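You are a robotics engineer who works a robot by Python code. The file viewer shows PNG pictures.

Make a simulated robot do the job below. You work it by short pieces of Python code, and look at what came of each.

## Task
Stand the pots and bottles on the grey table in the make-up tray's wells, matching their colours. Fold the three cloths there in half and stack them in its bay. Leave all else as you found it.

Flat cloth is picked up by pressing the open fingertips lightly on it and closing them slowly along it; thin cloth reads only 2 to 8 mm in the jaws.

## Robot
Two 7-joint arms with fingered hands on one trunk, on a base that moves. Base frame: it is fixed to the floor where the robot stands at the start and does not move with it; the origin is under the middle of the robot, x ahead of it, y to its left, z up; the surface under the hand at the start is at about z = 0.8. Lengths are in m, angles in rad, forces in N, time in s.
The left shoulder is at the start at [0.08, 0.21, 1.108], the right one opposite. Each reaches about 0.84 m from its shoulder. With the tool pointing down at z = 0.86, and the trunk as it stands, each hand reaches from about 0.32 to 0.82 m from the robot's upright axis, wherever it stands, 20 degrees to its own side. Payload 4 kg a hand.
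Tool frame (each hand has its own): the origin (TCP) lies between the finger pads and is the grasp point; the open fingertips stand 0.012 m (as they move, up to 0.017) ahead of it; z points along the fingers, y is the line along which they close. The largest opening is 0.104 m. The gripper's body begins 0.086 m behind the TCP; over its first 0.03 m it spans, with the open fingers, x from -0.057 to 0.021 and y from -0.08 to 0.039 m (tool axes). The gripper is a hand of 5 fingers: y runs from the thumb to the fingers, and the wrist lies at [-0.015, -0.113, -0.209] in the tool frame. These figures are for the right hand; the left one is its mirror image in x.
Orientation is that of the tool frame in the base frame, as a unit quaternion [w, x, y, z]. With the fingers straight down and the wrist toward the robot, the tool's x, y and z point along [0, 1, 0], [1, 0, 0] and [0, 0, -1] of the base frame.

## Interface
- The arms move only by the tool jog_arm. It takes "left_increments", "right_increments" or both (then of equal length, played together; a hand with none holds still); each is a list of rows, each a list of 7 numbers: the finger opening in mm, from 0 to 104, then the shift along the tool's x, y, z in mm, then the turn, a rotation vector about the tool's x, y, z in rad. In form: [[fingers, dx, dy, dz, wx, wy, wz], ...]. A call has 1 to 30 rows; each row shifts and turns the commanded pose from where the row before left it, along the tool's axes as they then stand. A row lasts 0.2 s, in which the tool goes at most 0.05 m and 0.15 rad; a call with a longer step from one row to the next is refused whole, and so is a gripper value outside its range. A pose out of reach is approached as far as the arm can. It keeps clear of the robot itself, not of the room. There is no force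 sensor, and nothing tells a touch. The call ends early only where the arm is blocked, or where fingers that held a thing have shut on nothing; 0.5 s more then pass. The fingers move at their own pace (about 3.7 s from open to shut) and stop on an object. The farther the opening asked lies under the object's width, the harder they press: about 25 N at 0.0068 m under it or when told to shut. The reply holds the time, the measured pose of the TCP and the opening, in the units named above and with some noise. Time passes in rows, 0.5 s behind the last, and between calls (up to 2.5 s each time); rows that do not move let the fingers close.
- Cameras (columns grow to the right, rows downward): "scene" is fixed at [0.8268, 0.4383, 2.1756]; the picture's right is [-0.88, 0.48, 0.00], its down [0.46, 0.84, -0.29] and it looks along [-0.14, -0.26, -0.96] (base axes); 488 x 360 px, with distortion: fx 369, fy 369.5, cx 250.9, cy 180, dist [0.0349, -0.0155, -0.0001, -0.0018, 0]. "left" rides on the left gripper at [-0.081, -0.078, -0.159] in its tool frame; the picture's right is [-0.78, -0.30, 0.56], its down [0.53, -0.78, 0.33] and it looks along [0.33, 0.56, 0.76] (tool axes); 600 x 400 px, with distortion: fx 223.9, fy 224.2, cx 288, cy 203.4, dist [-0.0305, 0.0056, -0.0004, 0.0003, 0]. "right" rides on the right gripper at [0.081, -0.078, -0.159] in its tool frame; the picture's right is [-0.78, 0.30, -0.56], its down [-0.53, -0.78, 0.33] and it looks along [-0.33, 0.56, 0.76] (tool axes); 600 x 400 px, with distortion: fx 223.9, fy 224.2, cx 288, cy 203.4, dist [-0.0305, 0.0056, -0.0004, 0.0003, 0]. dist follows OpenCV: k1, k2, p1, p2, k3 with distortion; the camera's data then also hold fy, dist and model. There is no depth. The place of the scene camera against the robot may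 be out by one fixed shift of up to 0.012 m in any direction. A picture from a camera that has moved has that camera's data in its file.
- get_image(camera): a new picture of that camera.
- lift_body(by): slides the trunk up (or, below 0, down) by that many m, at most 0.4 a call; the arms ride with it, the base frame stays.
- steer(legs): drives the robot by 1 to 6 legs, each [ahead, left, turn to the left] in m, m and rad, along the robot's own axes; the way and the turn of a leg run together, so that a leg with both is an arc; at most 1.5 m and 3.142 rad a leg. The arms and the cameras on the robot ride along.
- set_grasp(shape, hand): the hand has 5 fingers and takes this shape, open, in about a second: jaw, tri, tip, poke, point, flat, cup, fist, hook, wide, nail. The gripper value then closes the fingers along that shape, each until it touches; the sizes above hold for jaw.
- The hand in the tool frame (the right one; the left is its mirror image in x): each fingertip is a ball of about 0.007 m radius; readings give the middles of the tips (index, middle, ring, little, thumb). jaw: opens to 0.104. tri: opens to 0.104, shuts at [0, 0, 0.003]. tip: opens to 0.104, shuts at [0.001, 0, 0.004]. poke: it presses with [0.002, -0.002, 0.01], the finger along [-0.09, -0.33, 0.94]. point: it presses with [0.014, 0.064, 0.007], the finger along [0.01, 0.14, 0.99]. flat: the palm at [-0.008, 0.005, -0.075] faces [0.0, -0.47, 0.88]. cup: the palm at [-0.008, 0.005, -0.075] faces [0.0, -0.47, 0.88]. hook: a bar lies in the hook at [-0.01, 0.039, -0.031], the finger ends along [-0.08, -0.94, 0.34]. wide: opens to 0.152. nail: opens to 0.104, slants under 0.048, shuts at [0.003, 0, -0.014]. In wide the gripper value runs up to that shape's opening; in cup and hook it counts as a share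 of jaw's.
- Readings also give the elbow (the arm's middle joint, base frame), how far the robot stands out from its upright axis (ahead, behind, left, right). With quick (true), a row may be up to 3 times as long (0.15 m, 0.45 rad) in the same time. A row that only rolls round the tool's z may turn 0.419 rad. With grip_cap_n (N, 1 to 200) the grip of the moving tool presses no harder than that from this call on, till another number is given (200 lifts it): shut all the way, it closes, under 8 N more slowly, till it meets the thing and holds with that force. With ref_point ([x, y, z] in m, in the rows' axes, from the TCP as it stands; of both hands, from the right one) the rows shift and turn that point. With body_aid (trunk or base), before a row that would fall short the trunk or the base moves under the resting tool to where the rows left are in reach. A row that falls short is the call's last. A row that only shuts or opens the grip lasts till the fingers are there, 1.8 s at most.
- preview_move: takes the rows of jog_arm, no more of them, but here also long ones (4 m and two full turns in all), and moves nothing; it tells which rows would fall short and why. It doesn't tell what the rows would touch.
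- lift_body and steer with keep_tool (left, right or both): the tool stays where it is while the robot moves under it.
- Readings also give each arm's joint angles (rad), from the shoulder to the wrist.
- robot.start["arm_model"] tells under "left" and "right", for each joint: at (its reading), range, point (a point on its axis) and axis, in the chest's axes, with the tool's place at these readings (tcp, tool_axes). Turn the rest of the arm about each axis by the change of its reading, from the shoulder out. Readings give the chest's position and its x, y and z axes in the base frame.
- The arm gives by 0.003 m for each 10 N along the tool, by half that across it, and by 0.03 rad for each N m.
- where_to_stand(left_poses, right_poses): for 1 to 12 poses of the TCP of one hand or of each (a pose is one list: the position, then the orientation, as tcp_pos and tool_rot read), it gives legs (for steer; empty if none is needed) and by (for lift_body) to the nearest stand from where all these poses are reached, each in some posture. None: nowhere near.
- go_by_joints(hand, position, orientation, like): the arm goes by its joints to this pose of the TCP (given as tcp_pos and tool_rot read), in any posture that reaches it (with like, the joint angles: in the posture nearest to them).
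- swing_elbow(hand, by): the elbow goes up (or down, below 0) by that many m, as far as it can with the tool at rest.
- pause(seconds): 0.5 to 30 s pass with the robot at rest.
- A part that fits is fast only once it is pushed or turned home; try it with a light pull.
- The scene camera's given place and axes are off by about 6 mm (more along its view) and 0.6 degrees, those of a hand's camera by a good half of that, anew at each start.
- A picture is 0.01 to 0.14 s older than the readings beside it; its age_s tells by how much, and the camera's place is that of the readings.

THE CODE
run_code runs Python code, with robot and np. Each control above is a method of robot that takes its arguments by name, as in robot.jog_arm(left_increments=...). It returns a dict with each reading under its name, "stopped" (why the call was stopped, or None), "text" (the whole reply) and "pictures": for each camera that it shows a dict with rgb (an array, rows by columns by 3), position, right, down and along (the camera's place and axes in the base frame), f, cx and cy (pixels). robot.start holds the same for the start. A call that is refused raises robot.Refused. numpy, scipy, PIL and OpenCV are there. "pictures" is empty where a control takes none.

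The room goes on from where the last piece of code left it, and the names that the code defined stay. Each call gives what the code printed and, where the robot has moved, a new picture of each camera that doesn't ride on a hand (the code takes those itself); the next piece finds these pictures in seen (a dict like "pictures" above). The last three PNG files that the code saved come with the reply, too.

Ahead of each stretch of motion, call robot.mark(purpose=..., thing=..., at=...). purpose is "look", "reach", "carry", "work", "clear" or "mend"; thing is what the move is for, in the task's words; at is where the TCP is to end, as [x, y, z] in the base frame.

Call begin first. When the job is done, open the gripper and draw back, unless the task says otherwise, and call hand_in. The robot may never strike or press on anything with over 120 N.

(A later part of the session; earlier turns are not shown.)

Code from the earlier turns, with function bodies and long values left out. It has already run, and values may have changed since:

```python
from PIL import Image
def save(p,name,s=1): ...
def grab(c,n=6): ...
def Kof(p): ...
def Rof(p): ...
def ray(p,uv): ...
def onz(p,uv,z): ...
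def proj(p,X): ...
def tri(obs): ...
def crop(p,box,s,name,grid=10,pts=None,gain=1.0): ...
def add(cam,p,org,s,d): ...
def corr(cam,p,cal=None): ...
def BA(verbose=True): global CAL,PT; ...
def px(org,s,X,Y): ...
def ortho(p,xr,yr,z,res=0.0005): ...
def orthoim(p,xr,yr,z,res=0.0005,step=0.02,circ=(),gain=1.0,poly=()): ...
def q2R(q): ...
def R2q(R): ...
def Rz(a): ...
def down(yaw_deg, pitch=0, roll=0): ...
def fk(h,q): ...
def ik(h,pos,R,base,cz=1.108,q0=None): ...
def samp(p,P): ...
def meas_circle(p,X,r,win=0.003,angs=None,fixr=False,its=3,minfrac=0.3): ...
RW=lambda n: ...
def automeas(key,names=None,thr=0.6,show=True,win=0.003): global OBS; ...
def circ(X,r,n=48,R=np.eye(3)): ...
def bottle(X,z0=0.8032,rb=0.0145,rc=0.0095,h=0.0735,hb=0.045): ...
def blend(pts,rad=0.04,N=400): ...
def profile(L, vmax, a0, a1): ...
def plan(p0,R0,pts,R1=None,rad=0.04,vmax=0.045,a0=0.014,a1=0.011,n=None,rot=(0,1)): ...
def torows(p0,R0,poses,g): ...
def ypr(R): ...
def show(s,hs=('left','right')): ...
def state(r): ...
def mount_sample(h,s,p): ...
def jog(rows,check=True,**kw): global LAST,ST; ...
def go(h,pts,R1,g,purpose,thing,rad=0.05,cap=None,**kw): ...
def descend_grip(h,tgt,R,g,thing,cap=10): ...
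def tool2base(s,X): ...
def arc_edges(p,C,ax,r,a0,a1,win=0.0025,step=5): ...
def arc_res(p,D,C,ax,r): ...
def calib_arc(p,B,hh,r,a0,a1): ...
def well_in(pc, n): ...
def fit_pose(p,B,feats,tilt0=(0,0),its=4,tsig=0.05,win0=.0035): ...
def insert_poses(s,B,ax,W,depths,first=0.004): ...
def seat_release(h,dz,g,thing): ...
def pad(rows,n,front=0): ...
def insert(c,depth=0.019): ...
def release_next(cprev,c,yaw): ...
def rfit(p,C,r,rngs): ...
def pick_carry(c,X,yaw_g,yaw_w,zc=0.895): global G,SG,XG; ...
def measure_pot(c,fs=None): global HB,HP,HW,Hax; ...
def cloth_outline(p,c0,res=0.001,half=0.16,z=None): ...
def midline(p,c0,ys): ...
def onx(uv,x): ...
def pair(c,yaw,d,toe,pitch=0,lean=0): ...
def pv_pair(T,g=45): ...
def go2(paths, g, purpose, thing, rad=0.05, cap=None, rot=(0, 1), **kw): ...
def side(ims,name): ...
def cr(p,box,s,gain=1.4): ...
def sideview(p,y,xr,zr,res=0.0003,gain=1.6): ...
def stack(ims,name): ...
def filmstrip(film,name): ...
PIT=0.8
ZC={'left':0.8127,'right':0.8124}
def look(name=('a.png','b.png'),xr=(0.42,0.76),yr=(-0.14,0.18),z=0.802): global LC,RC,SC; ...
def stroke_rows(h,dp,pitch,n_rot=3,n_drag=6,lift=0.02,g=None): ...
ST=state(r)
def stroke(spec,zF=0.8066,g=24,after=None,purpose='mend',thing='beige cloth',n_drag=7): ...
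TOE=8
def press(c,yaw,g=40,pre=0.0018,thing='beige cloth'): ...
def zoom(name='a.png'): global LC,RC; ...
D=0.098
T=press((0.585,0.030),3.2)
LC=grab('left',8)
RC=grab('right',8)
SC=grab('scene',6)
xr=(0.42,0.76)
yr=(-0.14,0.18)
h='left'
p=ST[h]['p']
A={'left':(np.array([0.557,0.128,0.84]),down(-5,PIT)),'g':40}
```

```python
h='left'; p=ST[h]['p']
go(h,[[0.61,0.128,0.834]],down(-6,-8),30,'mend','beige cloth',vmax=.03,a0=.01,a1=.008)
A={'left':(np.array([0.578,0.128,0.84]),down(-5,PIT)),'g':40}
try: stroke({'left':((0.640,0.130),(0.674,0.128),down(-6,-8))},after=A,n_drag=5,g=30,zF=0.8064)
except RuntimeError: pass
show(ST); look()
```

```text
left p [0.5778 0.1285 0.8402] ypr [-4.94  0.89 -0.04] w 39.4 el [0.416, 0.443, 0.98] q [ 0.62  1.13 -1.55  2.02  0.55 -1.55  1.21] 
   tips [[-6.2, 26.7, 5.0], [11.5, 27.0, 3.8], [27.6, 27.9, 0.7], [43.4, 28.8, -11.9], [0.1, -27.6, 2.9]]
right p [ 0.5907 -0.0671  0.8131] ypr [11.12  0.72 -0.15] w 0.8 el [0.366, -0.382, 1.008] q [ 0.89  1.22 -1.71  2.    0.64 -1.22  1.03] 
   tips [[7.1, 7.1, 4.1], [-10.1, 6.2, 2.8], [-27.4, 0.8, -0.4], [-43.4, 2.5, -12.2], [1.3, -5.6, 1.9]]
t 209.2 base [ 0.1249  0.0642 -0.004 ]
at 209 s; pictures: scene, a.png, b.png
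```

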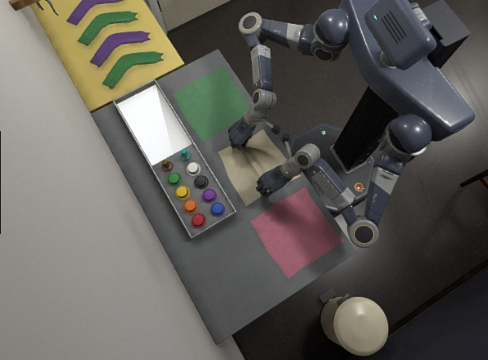

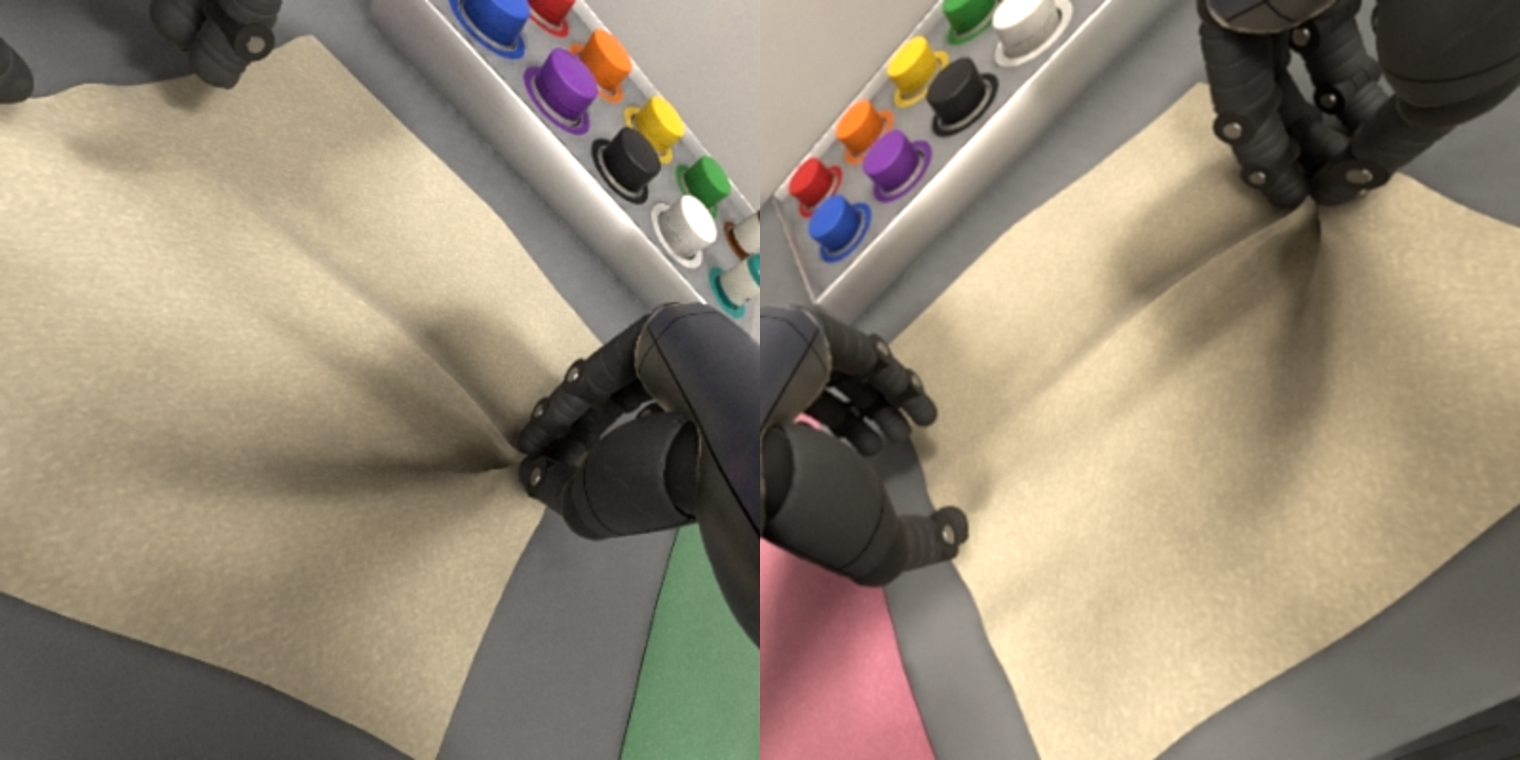

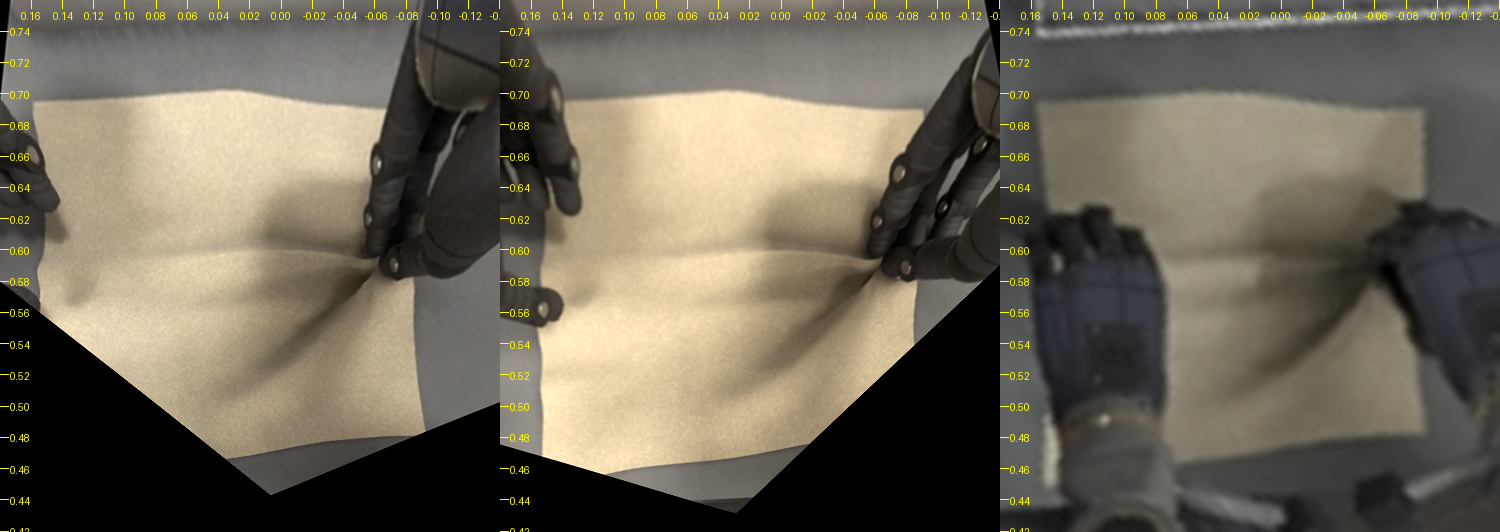

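```python
h='left'; s=ST[h]; A=np.array([0.575,0.125,ZC[h]-.0018]); R=down(-5,PIT)
robot.mark(purpose='reach',thing='beige cloth',at=list(map(float,A)))
jog({h:torows(s['p'],s['R'],plan(s['p'],s['R'],[A+[0,0,.015],A],R,rad=.012,vmax=.012,a0=.008,a1=.0025,n=6),40)}); show(ST,[h])
robot.mark(purpose='work',thing='beige cloth',at=list(map(float,A)))
try: jog({h:[[0,0,0,0,0,0,0]]},grip_cap_n=20)
except RuntimeError: pass
show(ST); zoom()
```

```text
left p [0.5752 0.1252 0.8126] ypr [-5.11  0.73 -0.05] w 39.7 el [0.409, 0.443, 0.969] q [ 0.63  1.08 -1.63  1.99  0.48 -1.49  1.23] 
   tips [[-6.2, 26.7, 5.0], [11.5, 27.0, 3.8], [27.6, 27.9, 0.7], [43.4, 28.8, -11.9], [1.5, -26.8, 3.3]]
t 210.9 base [ 0.1249  0.0642 -0.004 ]
STOPPED stopped in row 1 (left hand): the held thing left the tool; the commanded pose is now the measured one
t: 213.8
left_tcp_pos: [0.5753, 0.1257, 0.8112]
left_tool_rot: [0.005, 0.738, 0.675, 0.004]
left_width: 0.0
left_shape: jaw
left_fingertips: [[-0.0056, -0.0014, 0.003], [0.0093, -0.003, 0.0018], [0.028, 0.0001, 0.0017], [0.0423, 0.0017, -0.0124], [-0.0002, -0.0081, 0.0013]]
left_joint angles: [0.632, 1.08, -1.634, 1.99, 0.471, -1.492, 1.232]
left_elbow: [0.409, 0.443, 0.969]
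right_tcp_pos: [0.5907, -0.0671, 0.8131]
right_tool_rot: [0.005, 0.635, 0.772, 0.004]
right_width: 0.0008
right_shape: jaw
right_fingertips: [[0.0071, 0.0071, 0.0041], [-0.0101, 0.0062, 0.0028], [-0.0274, 0.0008, -0.0004], [-0.0434, 0.0025, -0.0122], [0.0013, -0.0056, 0.0019]]
right_joint angles: [0.892, 1.222, -1.716, 2.002, 0.639, -1.216, 1.03]
right_elbow: [0.366, -0.382, 1.009]
left joints allow a turn about the tool's z of: [4.014, -1.745]
trunk travel left (down, up): [-0.484, 0.356]
robot x, y, heading: [0.1248, 0.0642, -0.004]
stands out: [0.52, 0.27, 0.45, 0.51]
chest position: [0.1277, 0.0608, 1.1086]
chest axes: [[1.0, -0.0036, -0.0023], [0.0036, 1.0, 0.0002], [0.0023, -0.0002, 1.0]]
stopped in row 1 (left hand): the held thing left the tool; the commanded pose is now the measured one
left p [0.5753 0.1257 0.8112] ypr [-5.11  0.73 -0.05] w 0.0 el [0.409, 0.443, 0.969] q [ 0.63  1.08 -1.63  1.99  0.47 -1.49  1.23] 
   tips [[-5.6, -1.4, 3.0], [9.3, -3.0, 1.8], [28.0, 0.1, 1.7], [42.3, 1.7, -12.4], [-0.2, -8.1, 1.3]]
right p [ 0.5907 -0.0671  0.8131] ypr [11.12  0.72 -0.15] w 0.8 el [0.366, -0.382, 1.009] q [ 0.89  1.22 -1.72  2.    0.64 -1.22  1.03] 
   tips [[7.1, 7.1, 4.1], [-10.1, 6.2, 2.8], [-27.4, 0.8, -0.4], [-43.4, 2.5, -12.2], [1.3, -5.6, 1.9]]
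t 213.8 base [ 0.1248  0.0642 -0.004 ]
at 214 s; pictures: scene, a.png
```

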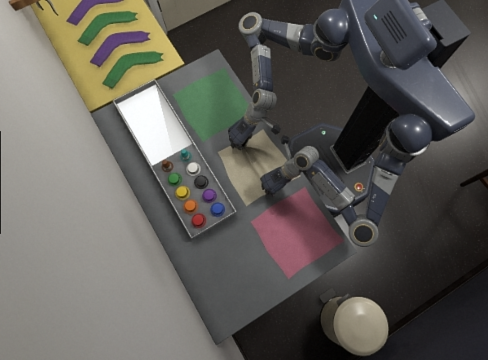

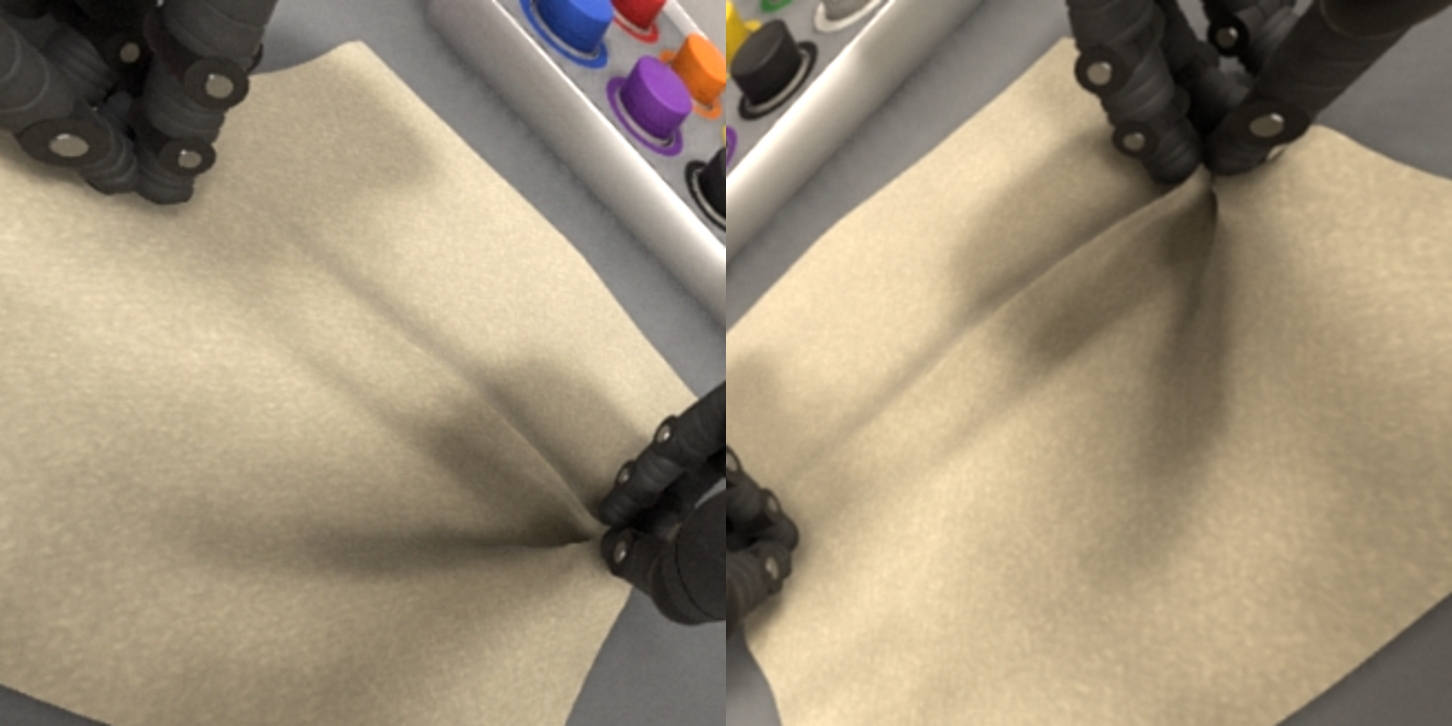

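```python
h='left'; s=ST[h]; A=np.array([0.575,0.125,ZC[h]-.002]); R=down(-5,PIT)
robot.mark(purpose='mend',thing='beige cloth',at=list(map(float,A)))
zq=[.005,.008,.008,.008,.008,.008,.008,.008,.007,.005,.003,.0015,0]
jog({h:torows(s['p'],s['R'],[(A+[0,0,z],R) for z in zq],[0,40])},grip_cap_n=200); show(ST,[h])
zoom('b.png')
robot.mark(purpose='work',thing='beige cloth',at=list(map(float,A)))
try: jog({h:[[0,0,0,0,0,0,0]]})
except RuntimeError: pass
show(ST); zoom()
```

```text
left p [0.575  0.1246 0.8127] ypr [-5.11  0.81  0.04] w 40.0 el [0.409, 0.442, 0.968] q [ 0.63  1.08 -1.63  1.99  0.47 -1.5   1.23] 
   tips [[-6.1, 26.5, 4.1], [11.6, 26.8, 3.7], [27.6, 27.2, -0.3], [42.0, 29.5, -11.4], [-0.4, -28.4, 2.9]]
t 216.7 base [ 0.1248  0.0642 -0.004 ]
left p [0.5746 0.1239 0.8129] ypr [-5.1   0.82 -0.13] w 0.0 el [0.409, 0.442, 0.968] q [ 0.63  1.08 -1.63  1.99  0.47 -1.5   1.23] 
   tips [[-6.0, 0.1, 3.1], [12.6, -1.8, 1.8], [27.8, -0.9, -0.2], [41.9, 1.8, -11.4], [-0.4, -11.0, 0.8]]
right p [ 0.5906 -0.0671  0.8134] ypr [11.12  0.72 -0.15] w 0.8 el [0.366, -0.382, 1.009] q [ 0.89  1.22 -1.71  2.    0.64 -1.22  1.03] 
   tips [[7.1, 7.1, 4.1], [-10.1, 6.2, 2.8], [-27.4, 0.8, -0.4], [-43.4, 2.5, -12.2], [1.3, -5.6, 1.9]]
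t 219.2 base [ 0.1248  0.0642 -0.004 ]
at 220 s; pictures: scene, b.png, a.png
```

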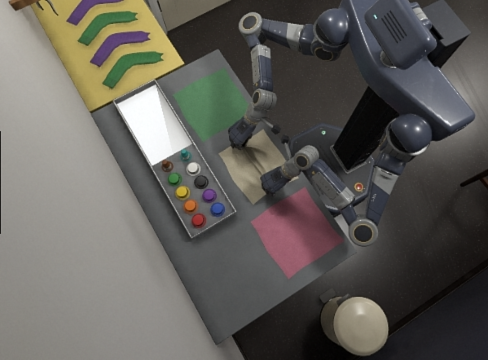

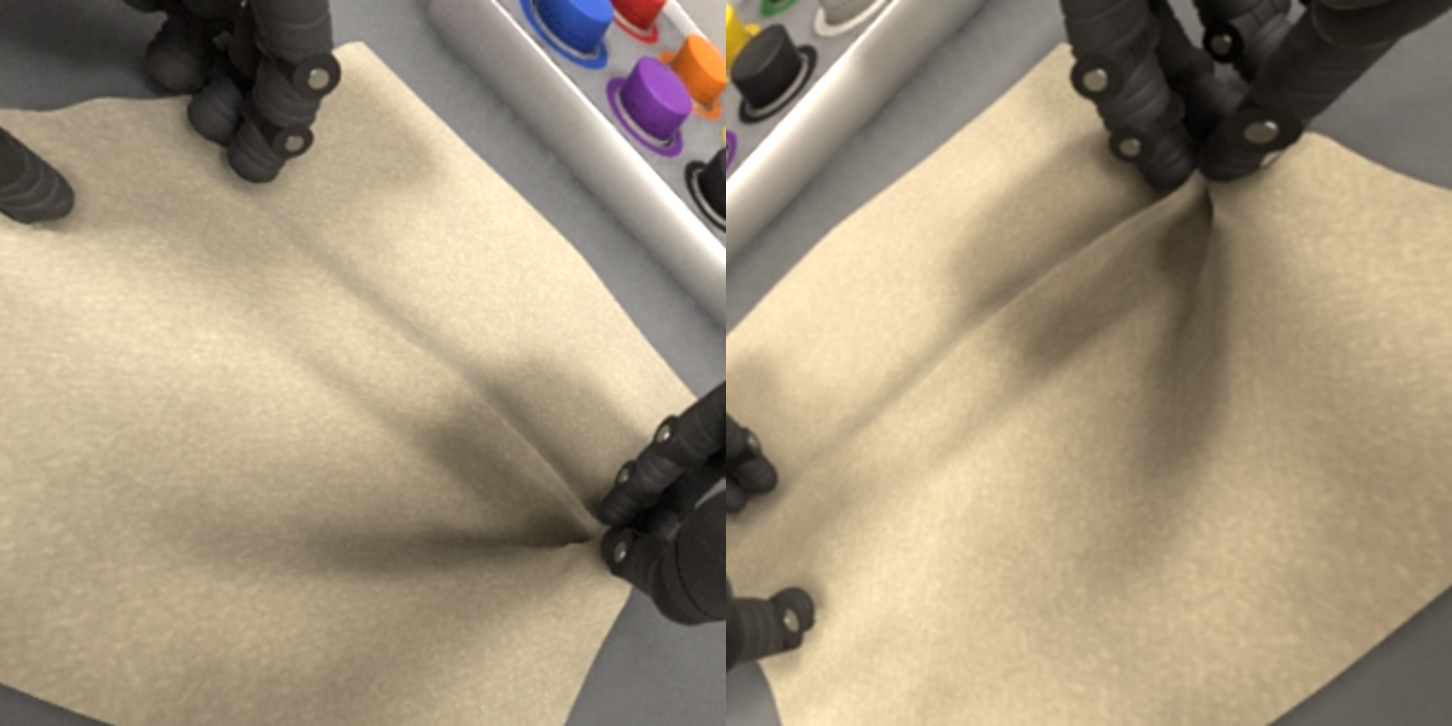

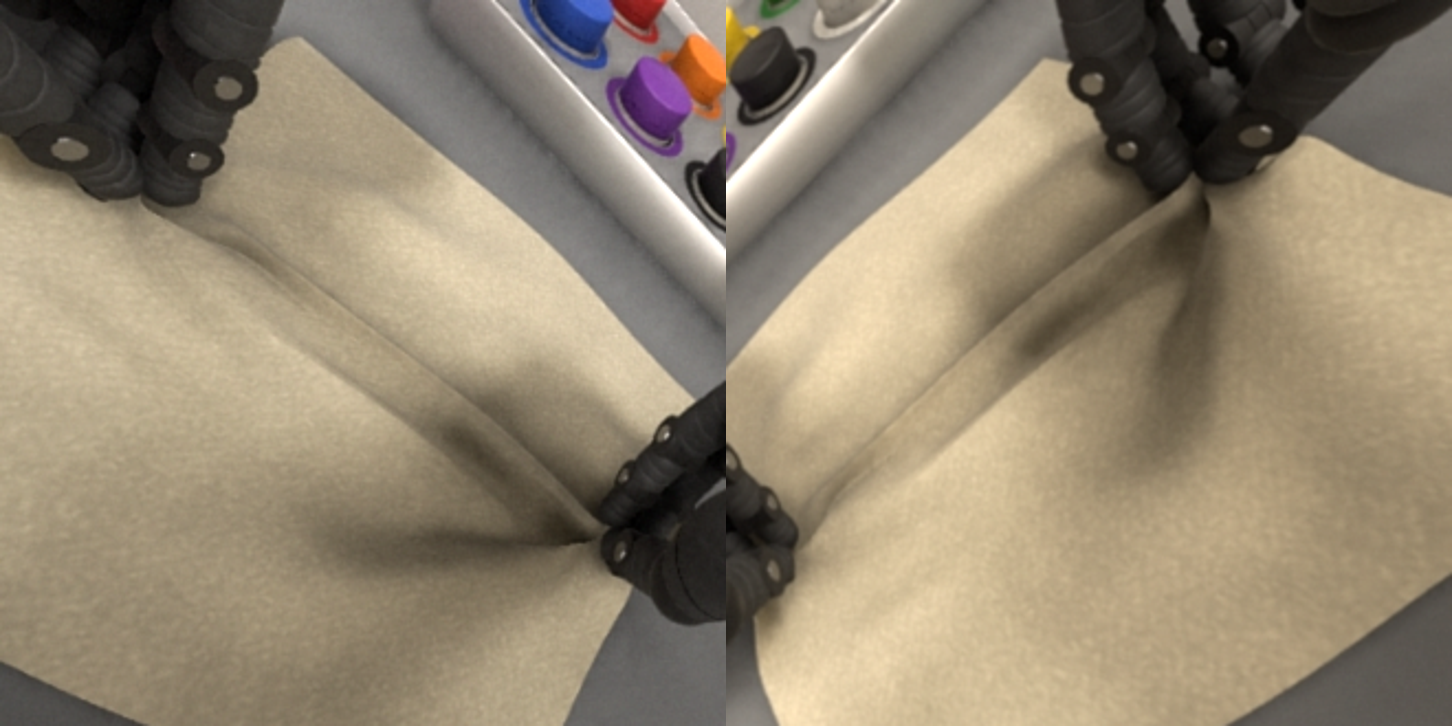

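```python
robot.mark(purpose='work',thing='beige cloth',at=[0.59,-0.067,0.843])
try: jog({h:[[0,0,0,-d,0,0,0] for d in(3,6,8,8,5)] for h in('left','right')})
except RuntimeError as e: pass
show(ST); look()
```

```text
left p [0.5743 0.1249 0.8409] ypr [-5.11  0.65  0.03] w 0.0 el [0.417, 0.439, 0.977] q [ 0.6   1.12 -1.54  2.02  0.54 -1.57  1.21] 
   tips [[-6.7, 0.7, 4.3], [11.0, -1.3, 1.8], [28.2, 3.5, -0.1], [41.7, 5.7, -11.9], [0.6, -2.1, -0.6]]
right p [ 0.5902 -0.0667  0.8427] ypr [11.12  0.56 -0.14] w 0.8 el [0.372, -0.383, 1.021] q [ 0.88  1.27 -1.63  2.03  0.73 -1.28  1.01] 
   tips [[7.1, 7.1, 4.1], [-10.1, 6.2, 2.8], [-27.4, 0.8, -0.4], [-43.4, 2.5, -12.2], [1.3, -5.6, 1.9]]
t 221.1 base [ 0.1249  0.0642 -0.004 ]
at 221 s; pictures: scene, a.png, b.png
```

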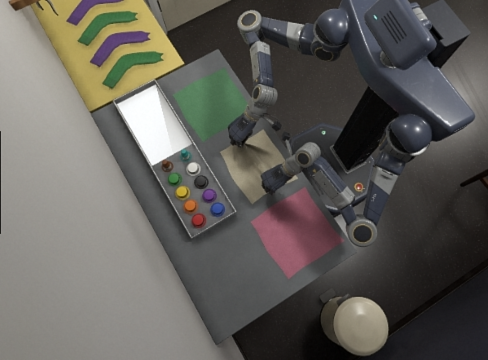

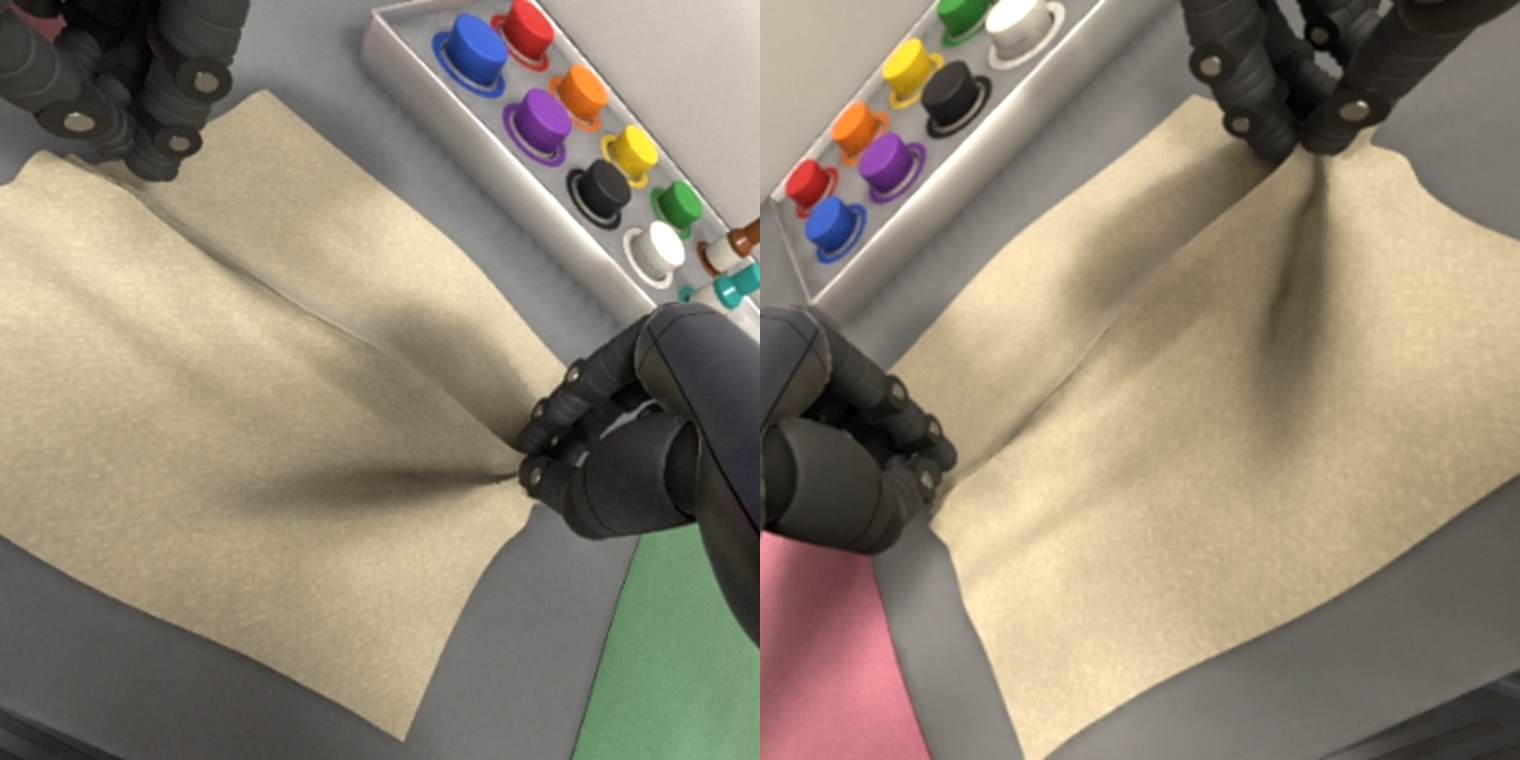

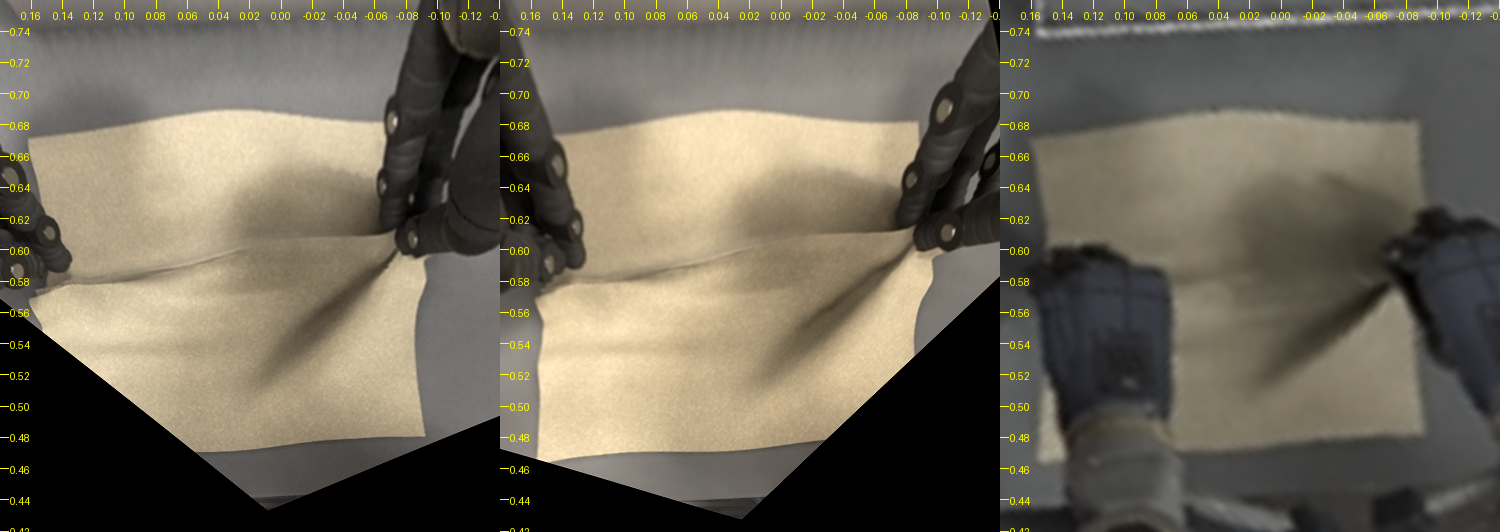

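```python
LC=grab('left',10);RC=grab('right',10)
cr(RC,(0,50,230,200),6,1.5).save('a.png')
cr(LC,(270,160,430,320),7,1.5).save('b.png')
stack([sideview(corr('right',RC),0.154,(.50,.70),(.78,.84),res=.00015)],'c.png')
```

```text
at 221 s; pictures: a.png, b.png, c.png
```

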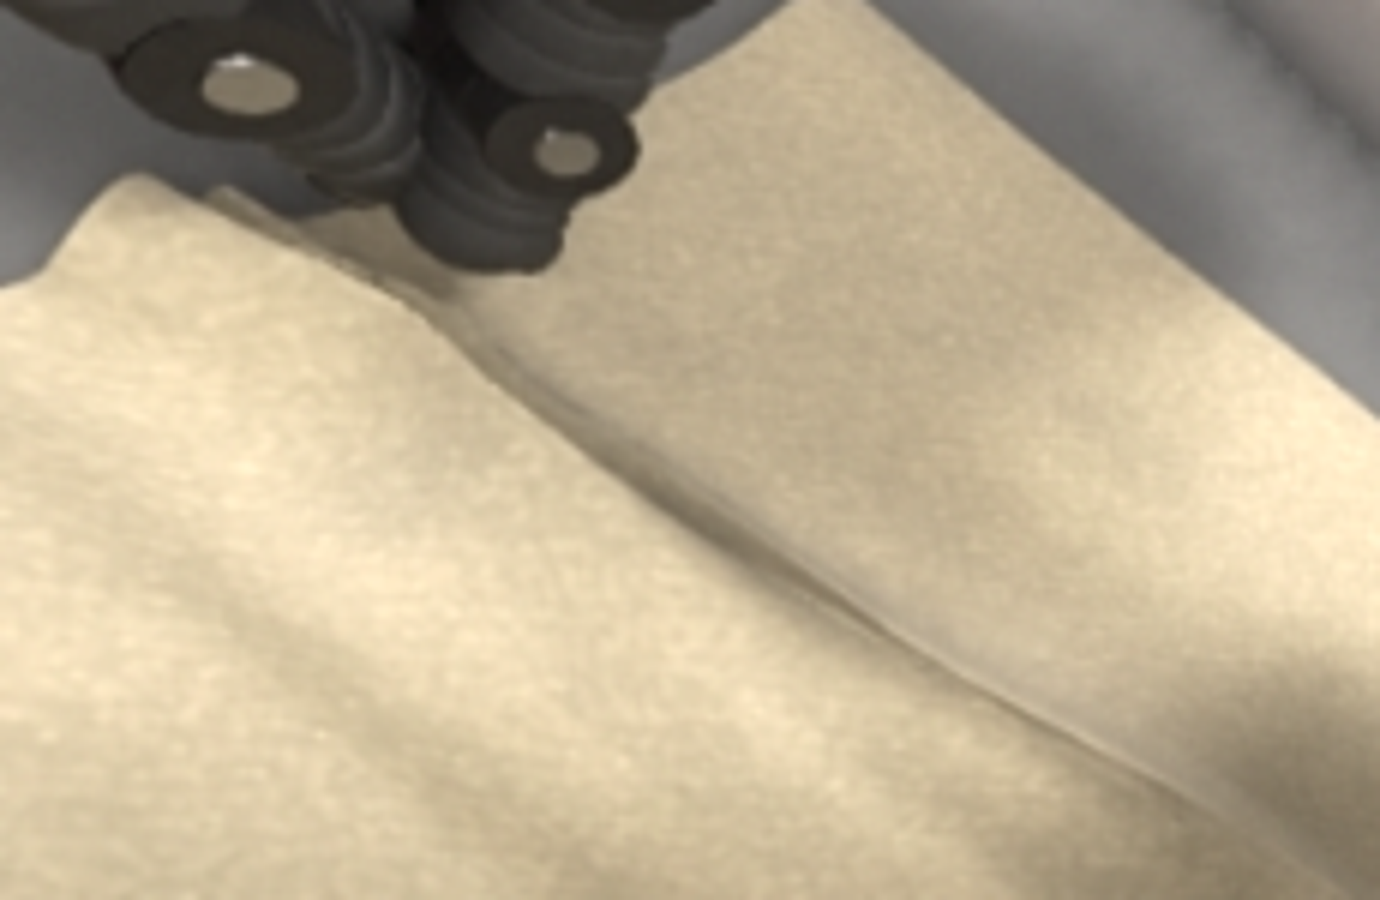

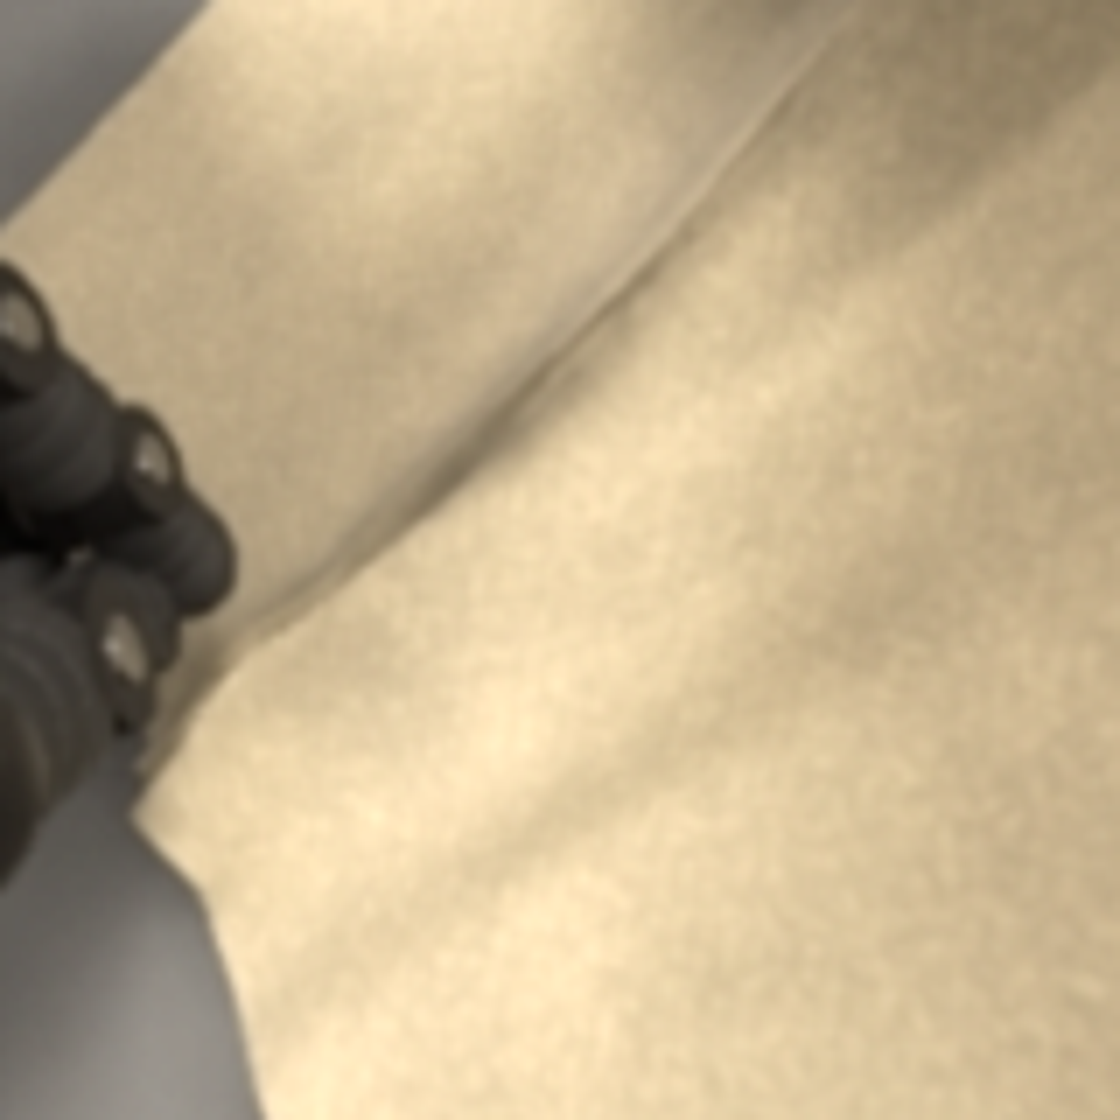

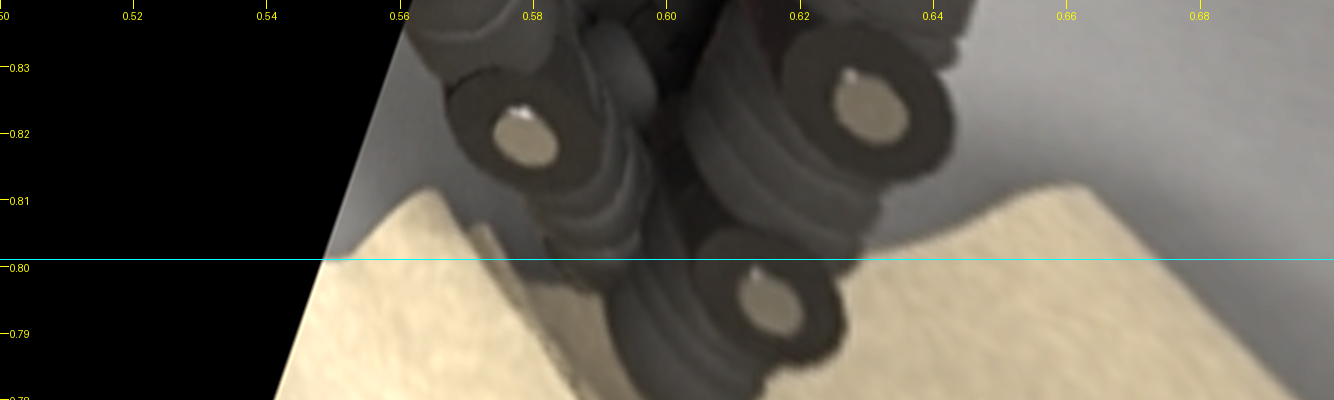

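```python
h='left'; s=ST[h]; A=np.array([0.568,0.125,ZC[h]-.002]); R=down(-3,PIT)
robot.mark(purpose='mend',thing='beige cloth',at=list(map(float,A)))
zq=[.030,.029,.028,.027,.025,.022,.018,.013,.008,.004,.0015,0]
jog({h:torows(s['p'],s['R'],[(A+[0,0,z],R) for z in zq],28)},grip_cap_n=200); show(ST,[h])
def snap(): return (robot.get_image(camera='right')['pictures']['right'],robot.get_image(camera='left')['pictures']['left'])
def strip(film,name,hand='left'):
    tiles=[]
    for a,b in film:
        t=Image.new('RGB',(760,400))
        if hand=='left': t.paste(cr(a,(0,30,130,160),3.07,1.6),(0,0)); t.paste(cr(b,(255,190,355,300),3.6,1.6),(400,0))
        else: t.paste(cr(b,(470,30,600,160),3.07,1.6),(0,0)); t.paste(cr(a,(225,190,325,300),3.6,1.6),(400,0))
        tiles.append(t)
    im=Image.new('RGB',(1520,400*((len(tiles)+1)//2)))
    for i,t in enumerate(tiles): im.paste(t,(760*(i%2),400*(i//2)))
    im.save(name)
film=[snap()]
def qjog(rows,**kw):
    global ST,LAST
    r=robot.jog_arm(**{h+'_increments':v for h,v in rows.items()},**kw); LAST=r; ST=state(r)
    if r['stopped']: print('stopped:',r['stopped'])
    return r
robot.mark(purpose='work',thing='beige cloth',at=list(map(float,A)))
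r=qjog({h:[[22,0,0,0,0,0,0]]}); show(ST,[h]); film.append(snap())
strip(film,'a.png')
```

```text
left p [0.5683 0.1249 0.8128] ypr [-2.75  1.06 -0.22] w 27.8 el [0.409, 0.439, 0.964] q [ 0.62  1.06 -1.63  2.01  0.44 -1.54  1.28] 
   tips [[-6.1, 20.9, 4.0], [11.0, 20.3, 3.9], [27.6, 21.5, 0.7], [43.1, 23.0, -11.7], [-0.3, -21.6, 3.1]]
t 224.0 base [ 0.1248  0.0642 -0.004 ]
left p [0.5685 0.1248 0.8111] ypr [-2.75  1.22 -0.21] w 15.7 el [0.408, 0.439, 0.964] q [ 0.62  1.06 -1.64  2.01  0.43 -1.54  1.28] 
   tips [[-6.0, 12.8, 2.7], [9.9, 12.5, 1.5], [27.8, 12.7, -0.2], [43.4, 13.9, -12.1], [-2.3, -1.4, -2.1]]
t 224.9 base [ 0.1249  0.0642 -0.004 ]
at 225 s; pictures: scene, a.png
```

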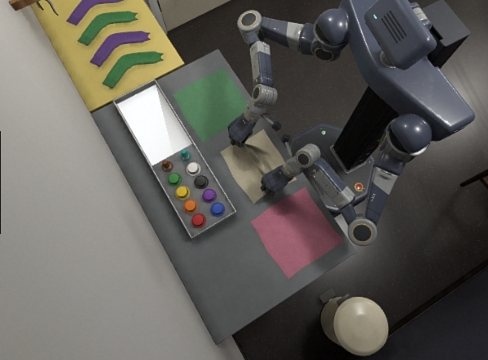

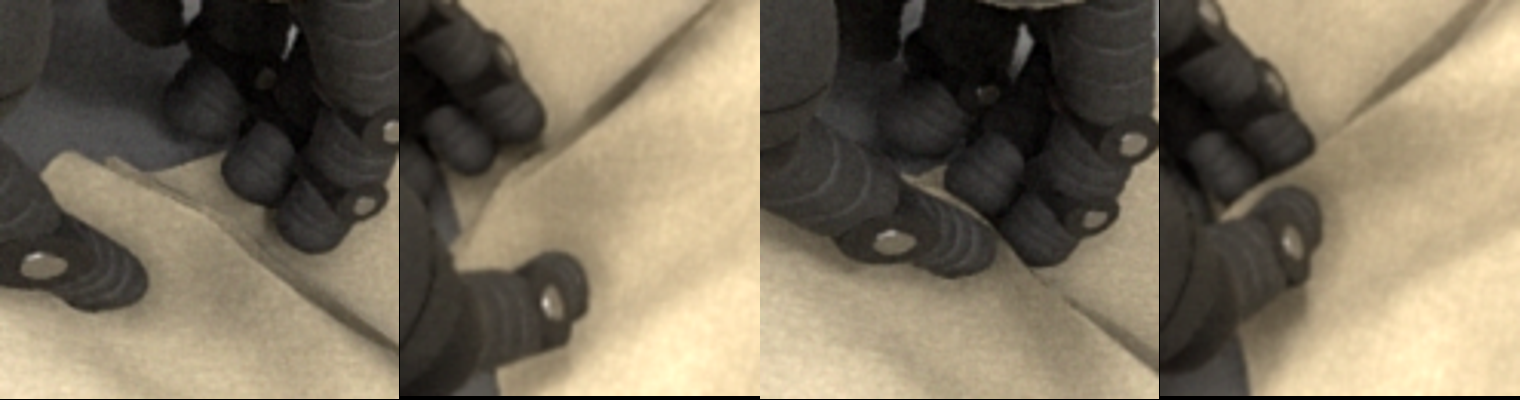

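```python
h='left'
film=[snap()]
robot.mark(purpose='work',thing='beige cloth',at=[0.568,0.125,0.843])
r=qjog({h:[[0,0,0,0,0,0,0]]},grip_cap_n=12); show(ST,[h]); film.append(snap())
r=qjog({h:[[0,0,0,-d,0,0,0] for d in(3,6,8,8,6)]}); show(ST,[h]); film.append(snap())
strip(film,'c.png'); look()
```

```text
left p [0.5685 0.1252 0.8113] ypr [-2.75  1.22 -0.05] w 8.9 el [0.408, 0.439, 0.964] q [ 0.62  1.06 -1.64  2.01  0.44 -1.54  1.28] 
   tips [[-5.6, 10.0, 2.6], [11.1, 9.3, 2.9], [27.8, 7.2, -0.4], [43.0, 9.0, -11.3], [-0.9, -4.9, 2.1]]
t 226.5 base [ 0.1248  0.0642 -0.004 ]
left p [0.5682 0.1248 0.8419] ypr [-2.75  1.06 -0.22] w 7.6 el [0.42, 0.437, 0.978] q [ 0.59  1.12 -1.55  2.04  0.52 -1.61  1.27] 
   tips [[-5.8, 8.3, 2.8], [10.8, 8.4, 1.3], [28.0, 5.9, -0.3], [42.8, 7.9, -12.0], [-0.9, -4.9, 2.1]]
t 228.1 base [ 0.1248  0.0642 -0.004 ]
at 228 s; pictures: scene, c.png, a.png, b.png
```

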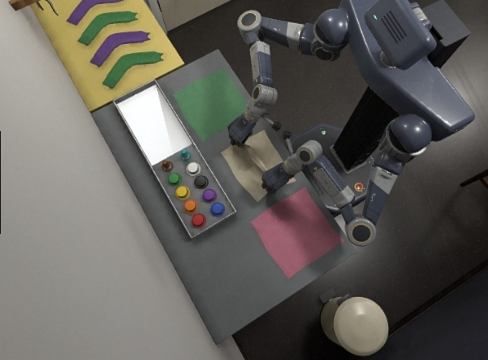

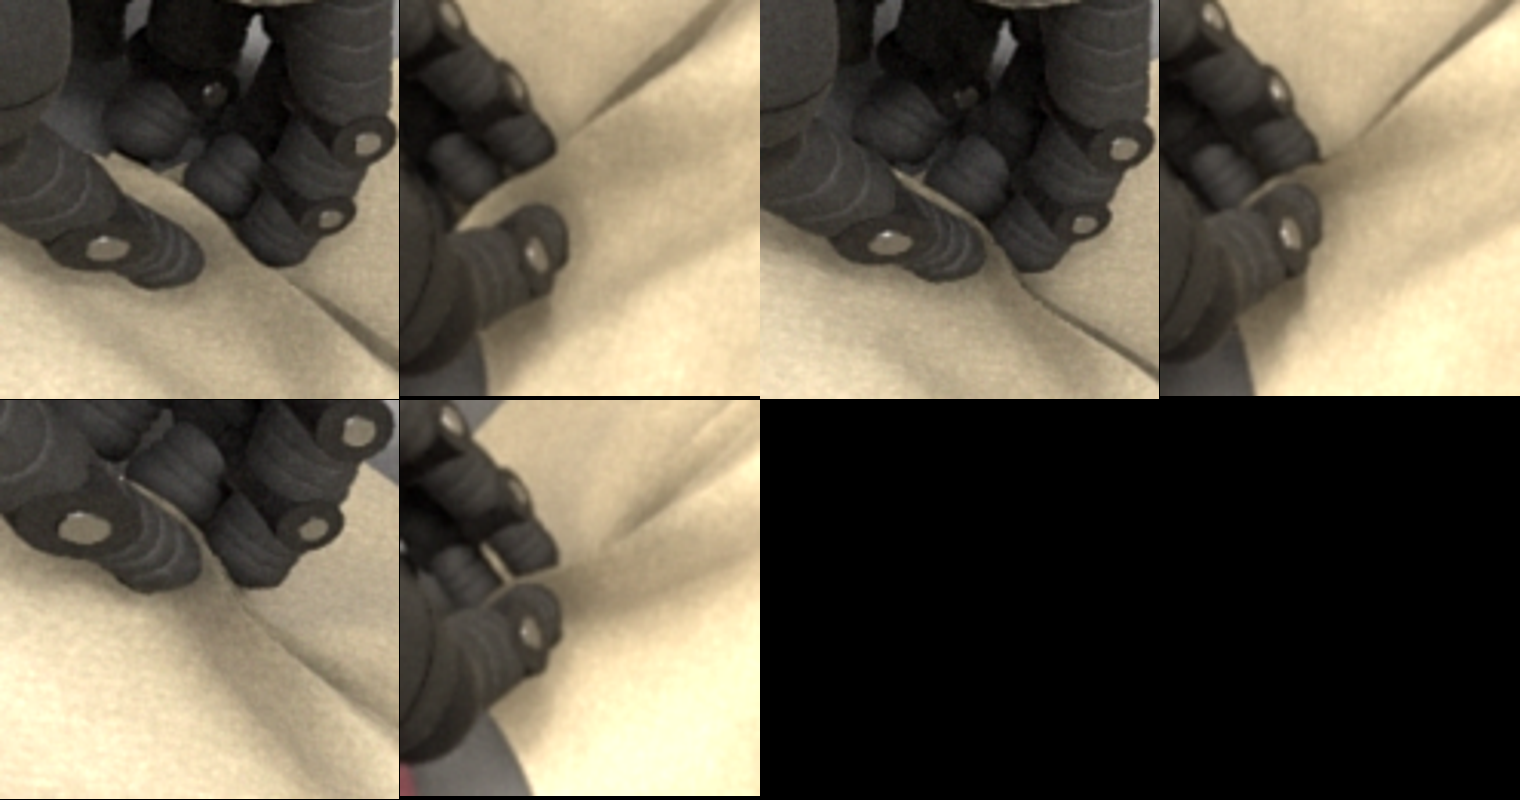

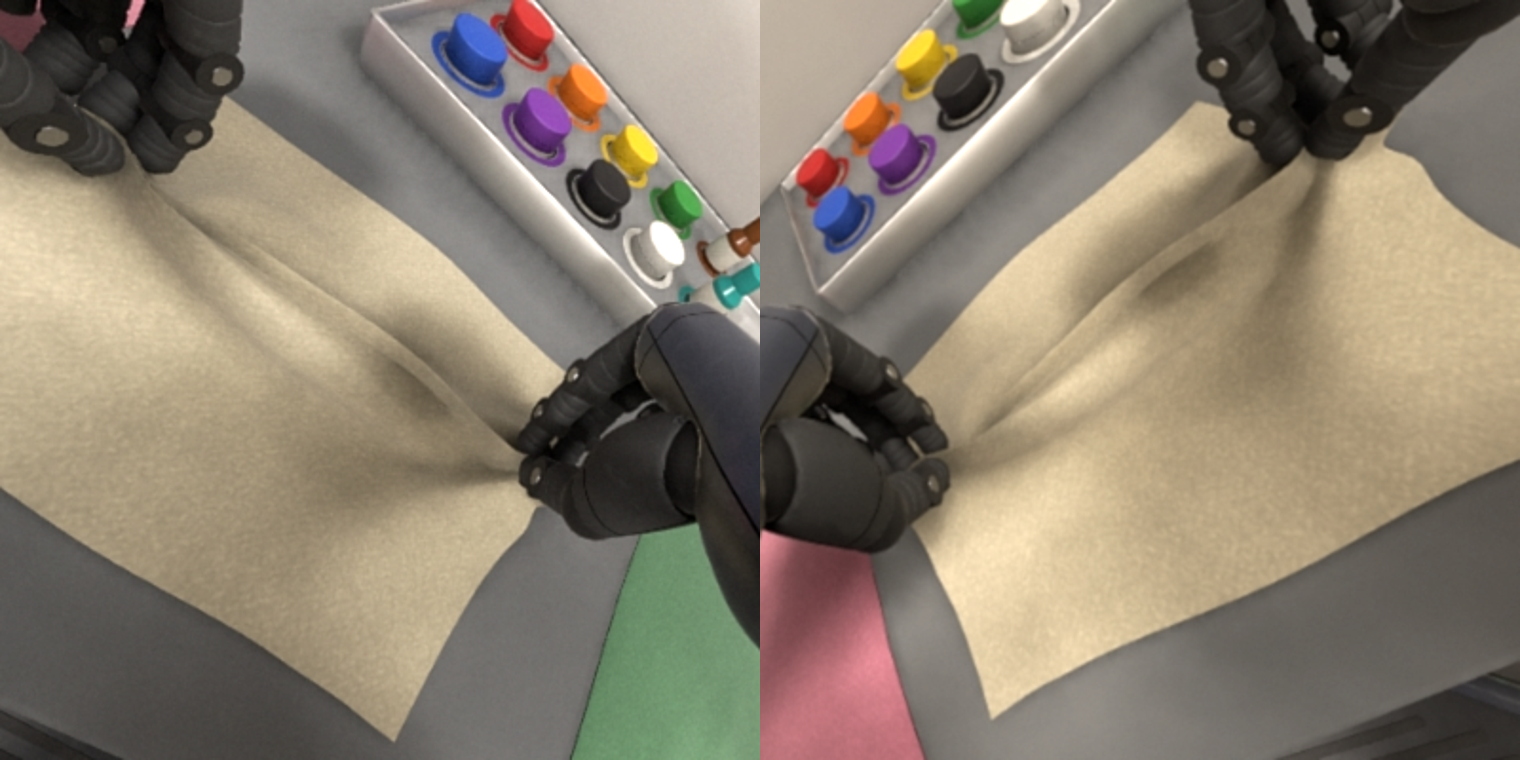

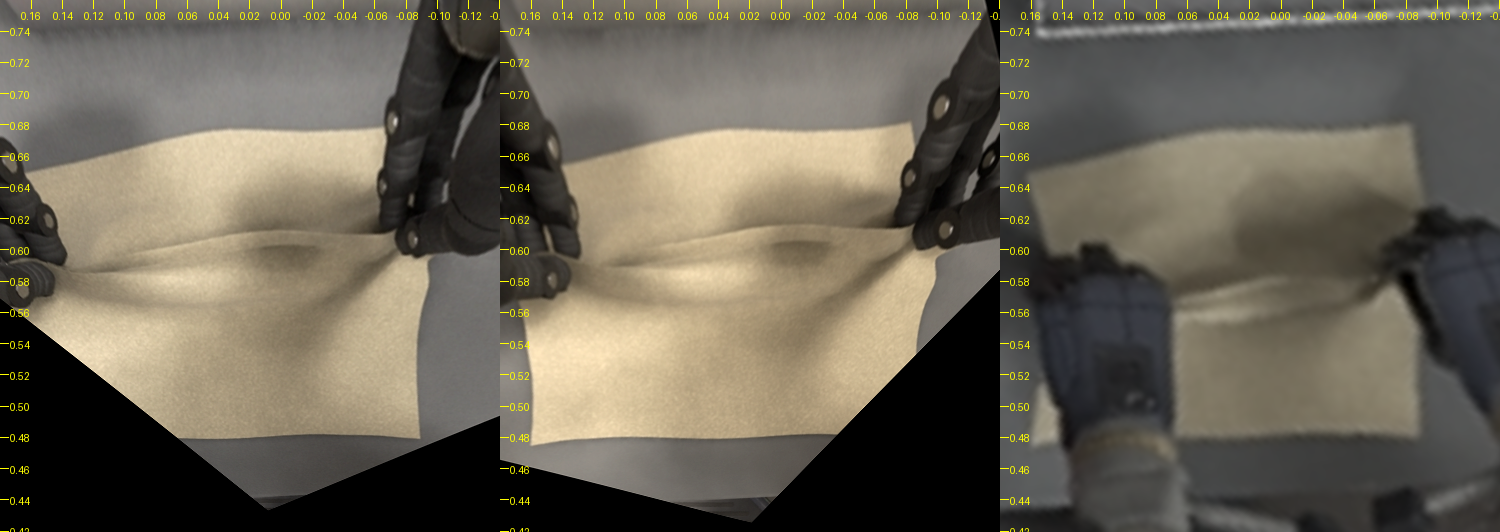

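```python
DH=0.0958
T=pair([0.585,0.029,0.945],2.8,DH,TOE,0)
try: go2({h:([T[h][0]],T[h][1]) for h in T},0,'work','beige cloth',vmax=.02,a0=.006,a1=.005)
except RuntimeError: pass
show(ST)
LC=grab('left',3);RC=grab('right',3)
save(LC,'a.png',2);save(RC,'b.png',2)
```

```text
left p [0.5802 0.124  0.9448] ypr [-5.11 -0.01  0.32] w 7.6 el [0.454, 0.423, 1.032] q [ 0.49  1.34 -1.21  2.    0.85 -1.79  1.16] 
   tips [[-5.8, 8.3, 2.8], [10.8, 8.4, 1.3], [28.0, 5.9, -0.3], [42.8, 7.9, -12.0], [-0.9, -4.9, 2.1]]
right p [ 0.59   -0.067   0.9454] ypr [11.12  0.18  0.15] w 0.8 el [0.393, -0.382, 1.077] q [ 0.82  1.48 -1.32  2.04  1.06 -1.47  0.97] 
   tips [[7.1, 7.1, 4.1], [-10.1, 6.2, 2.8], [-27.4, 0.8, -0.4], [-43.4, 2.5, -12.2], [1.3, -5.6, 1.9]]
t 230.2 base [ 0.1248  0.0642 -0.004 ]
at 231 s; pictures: scene, a.png, b.png
```

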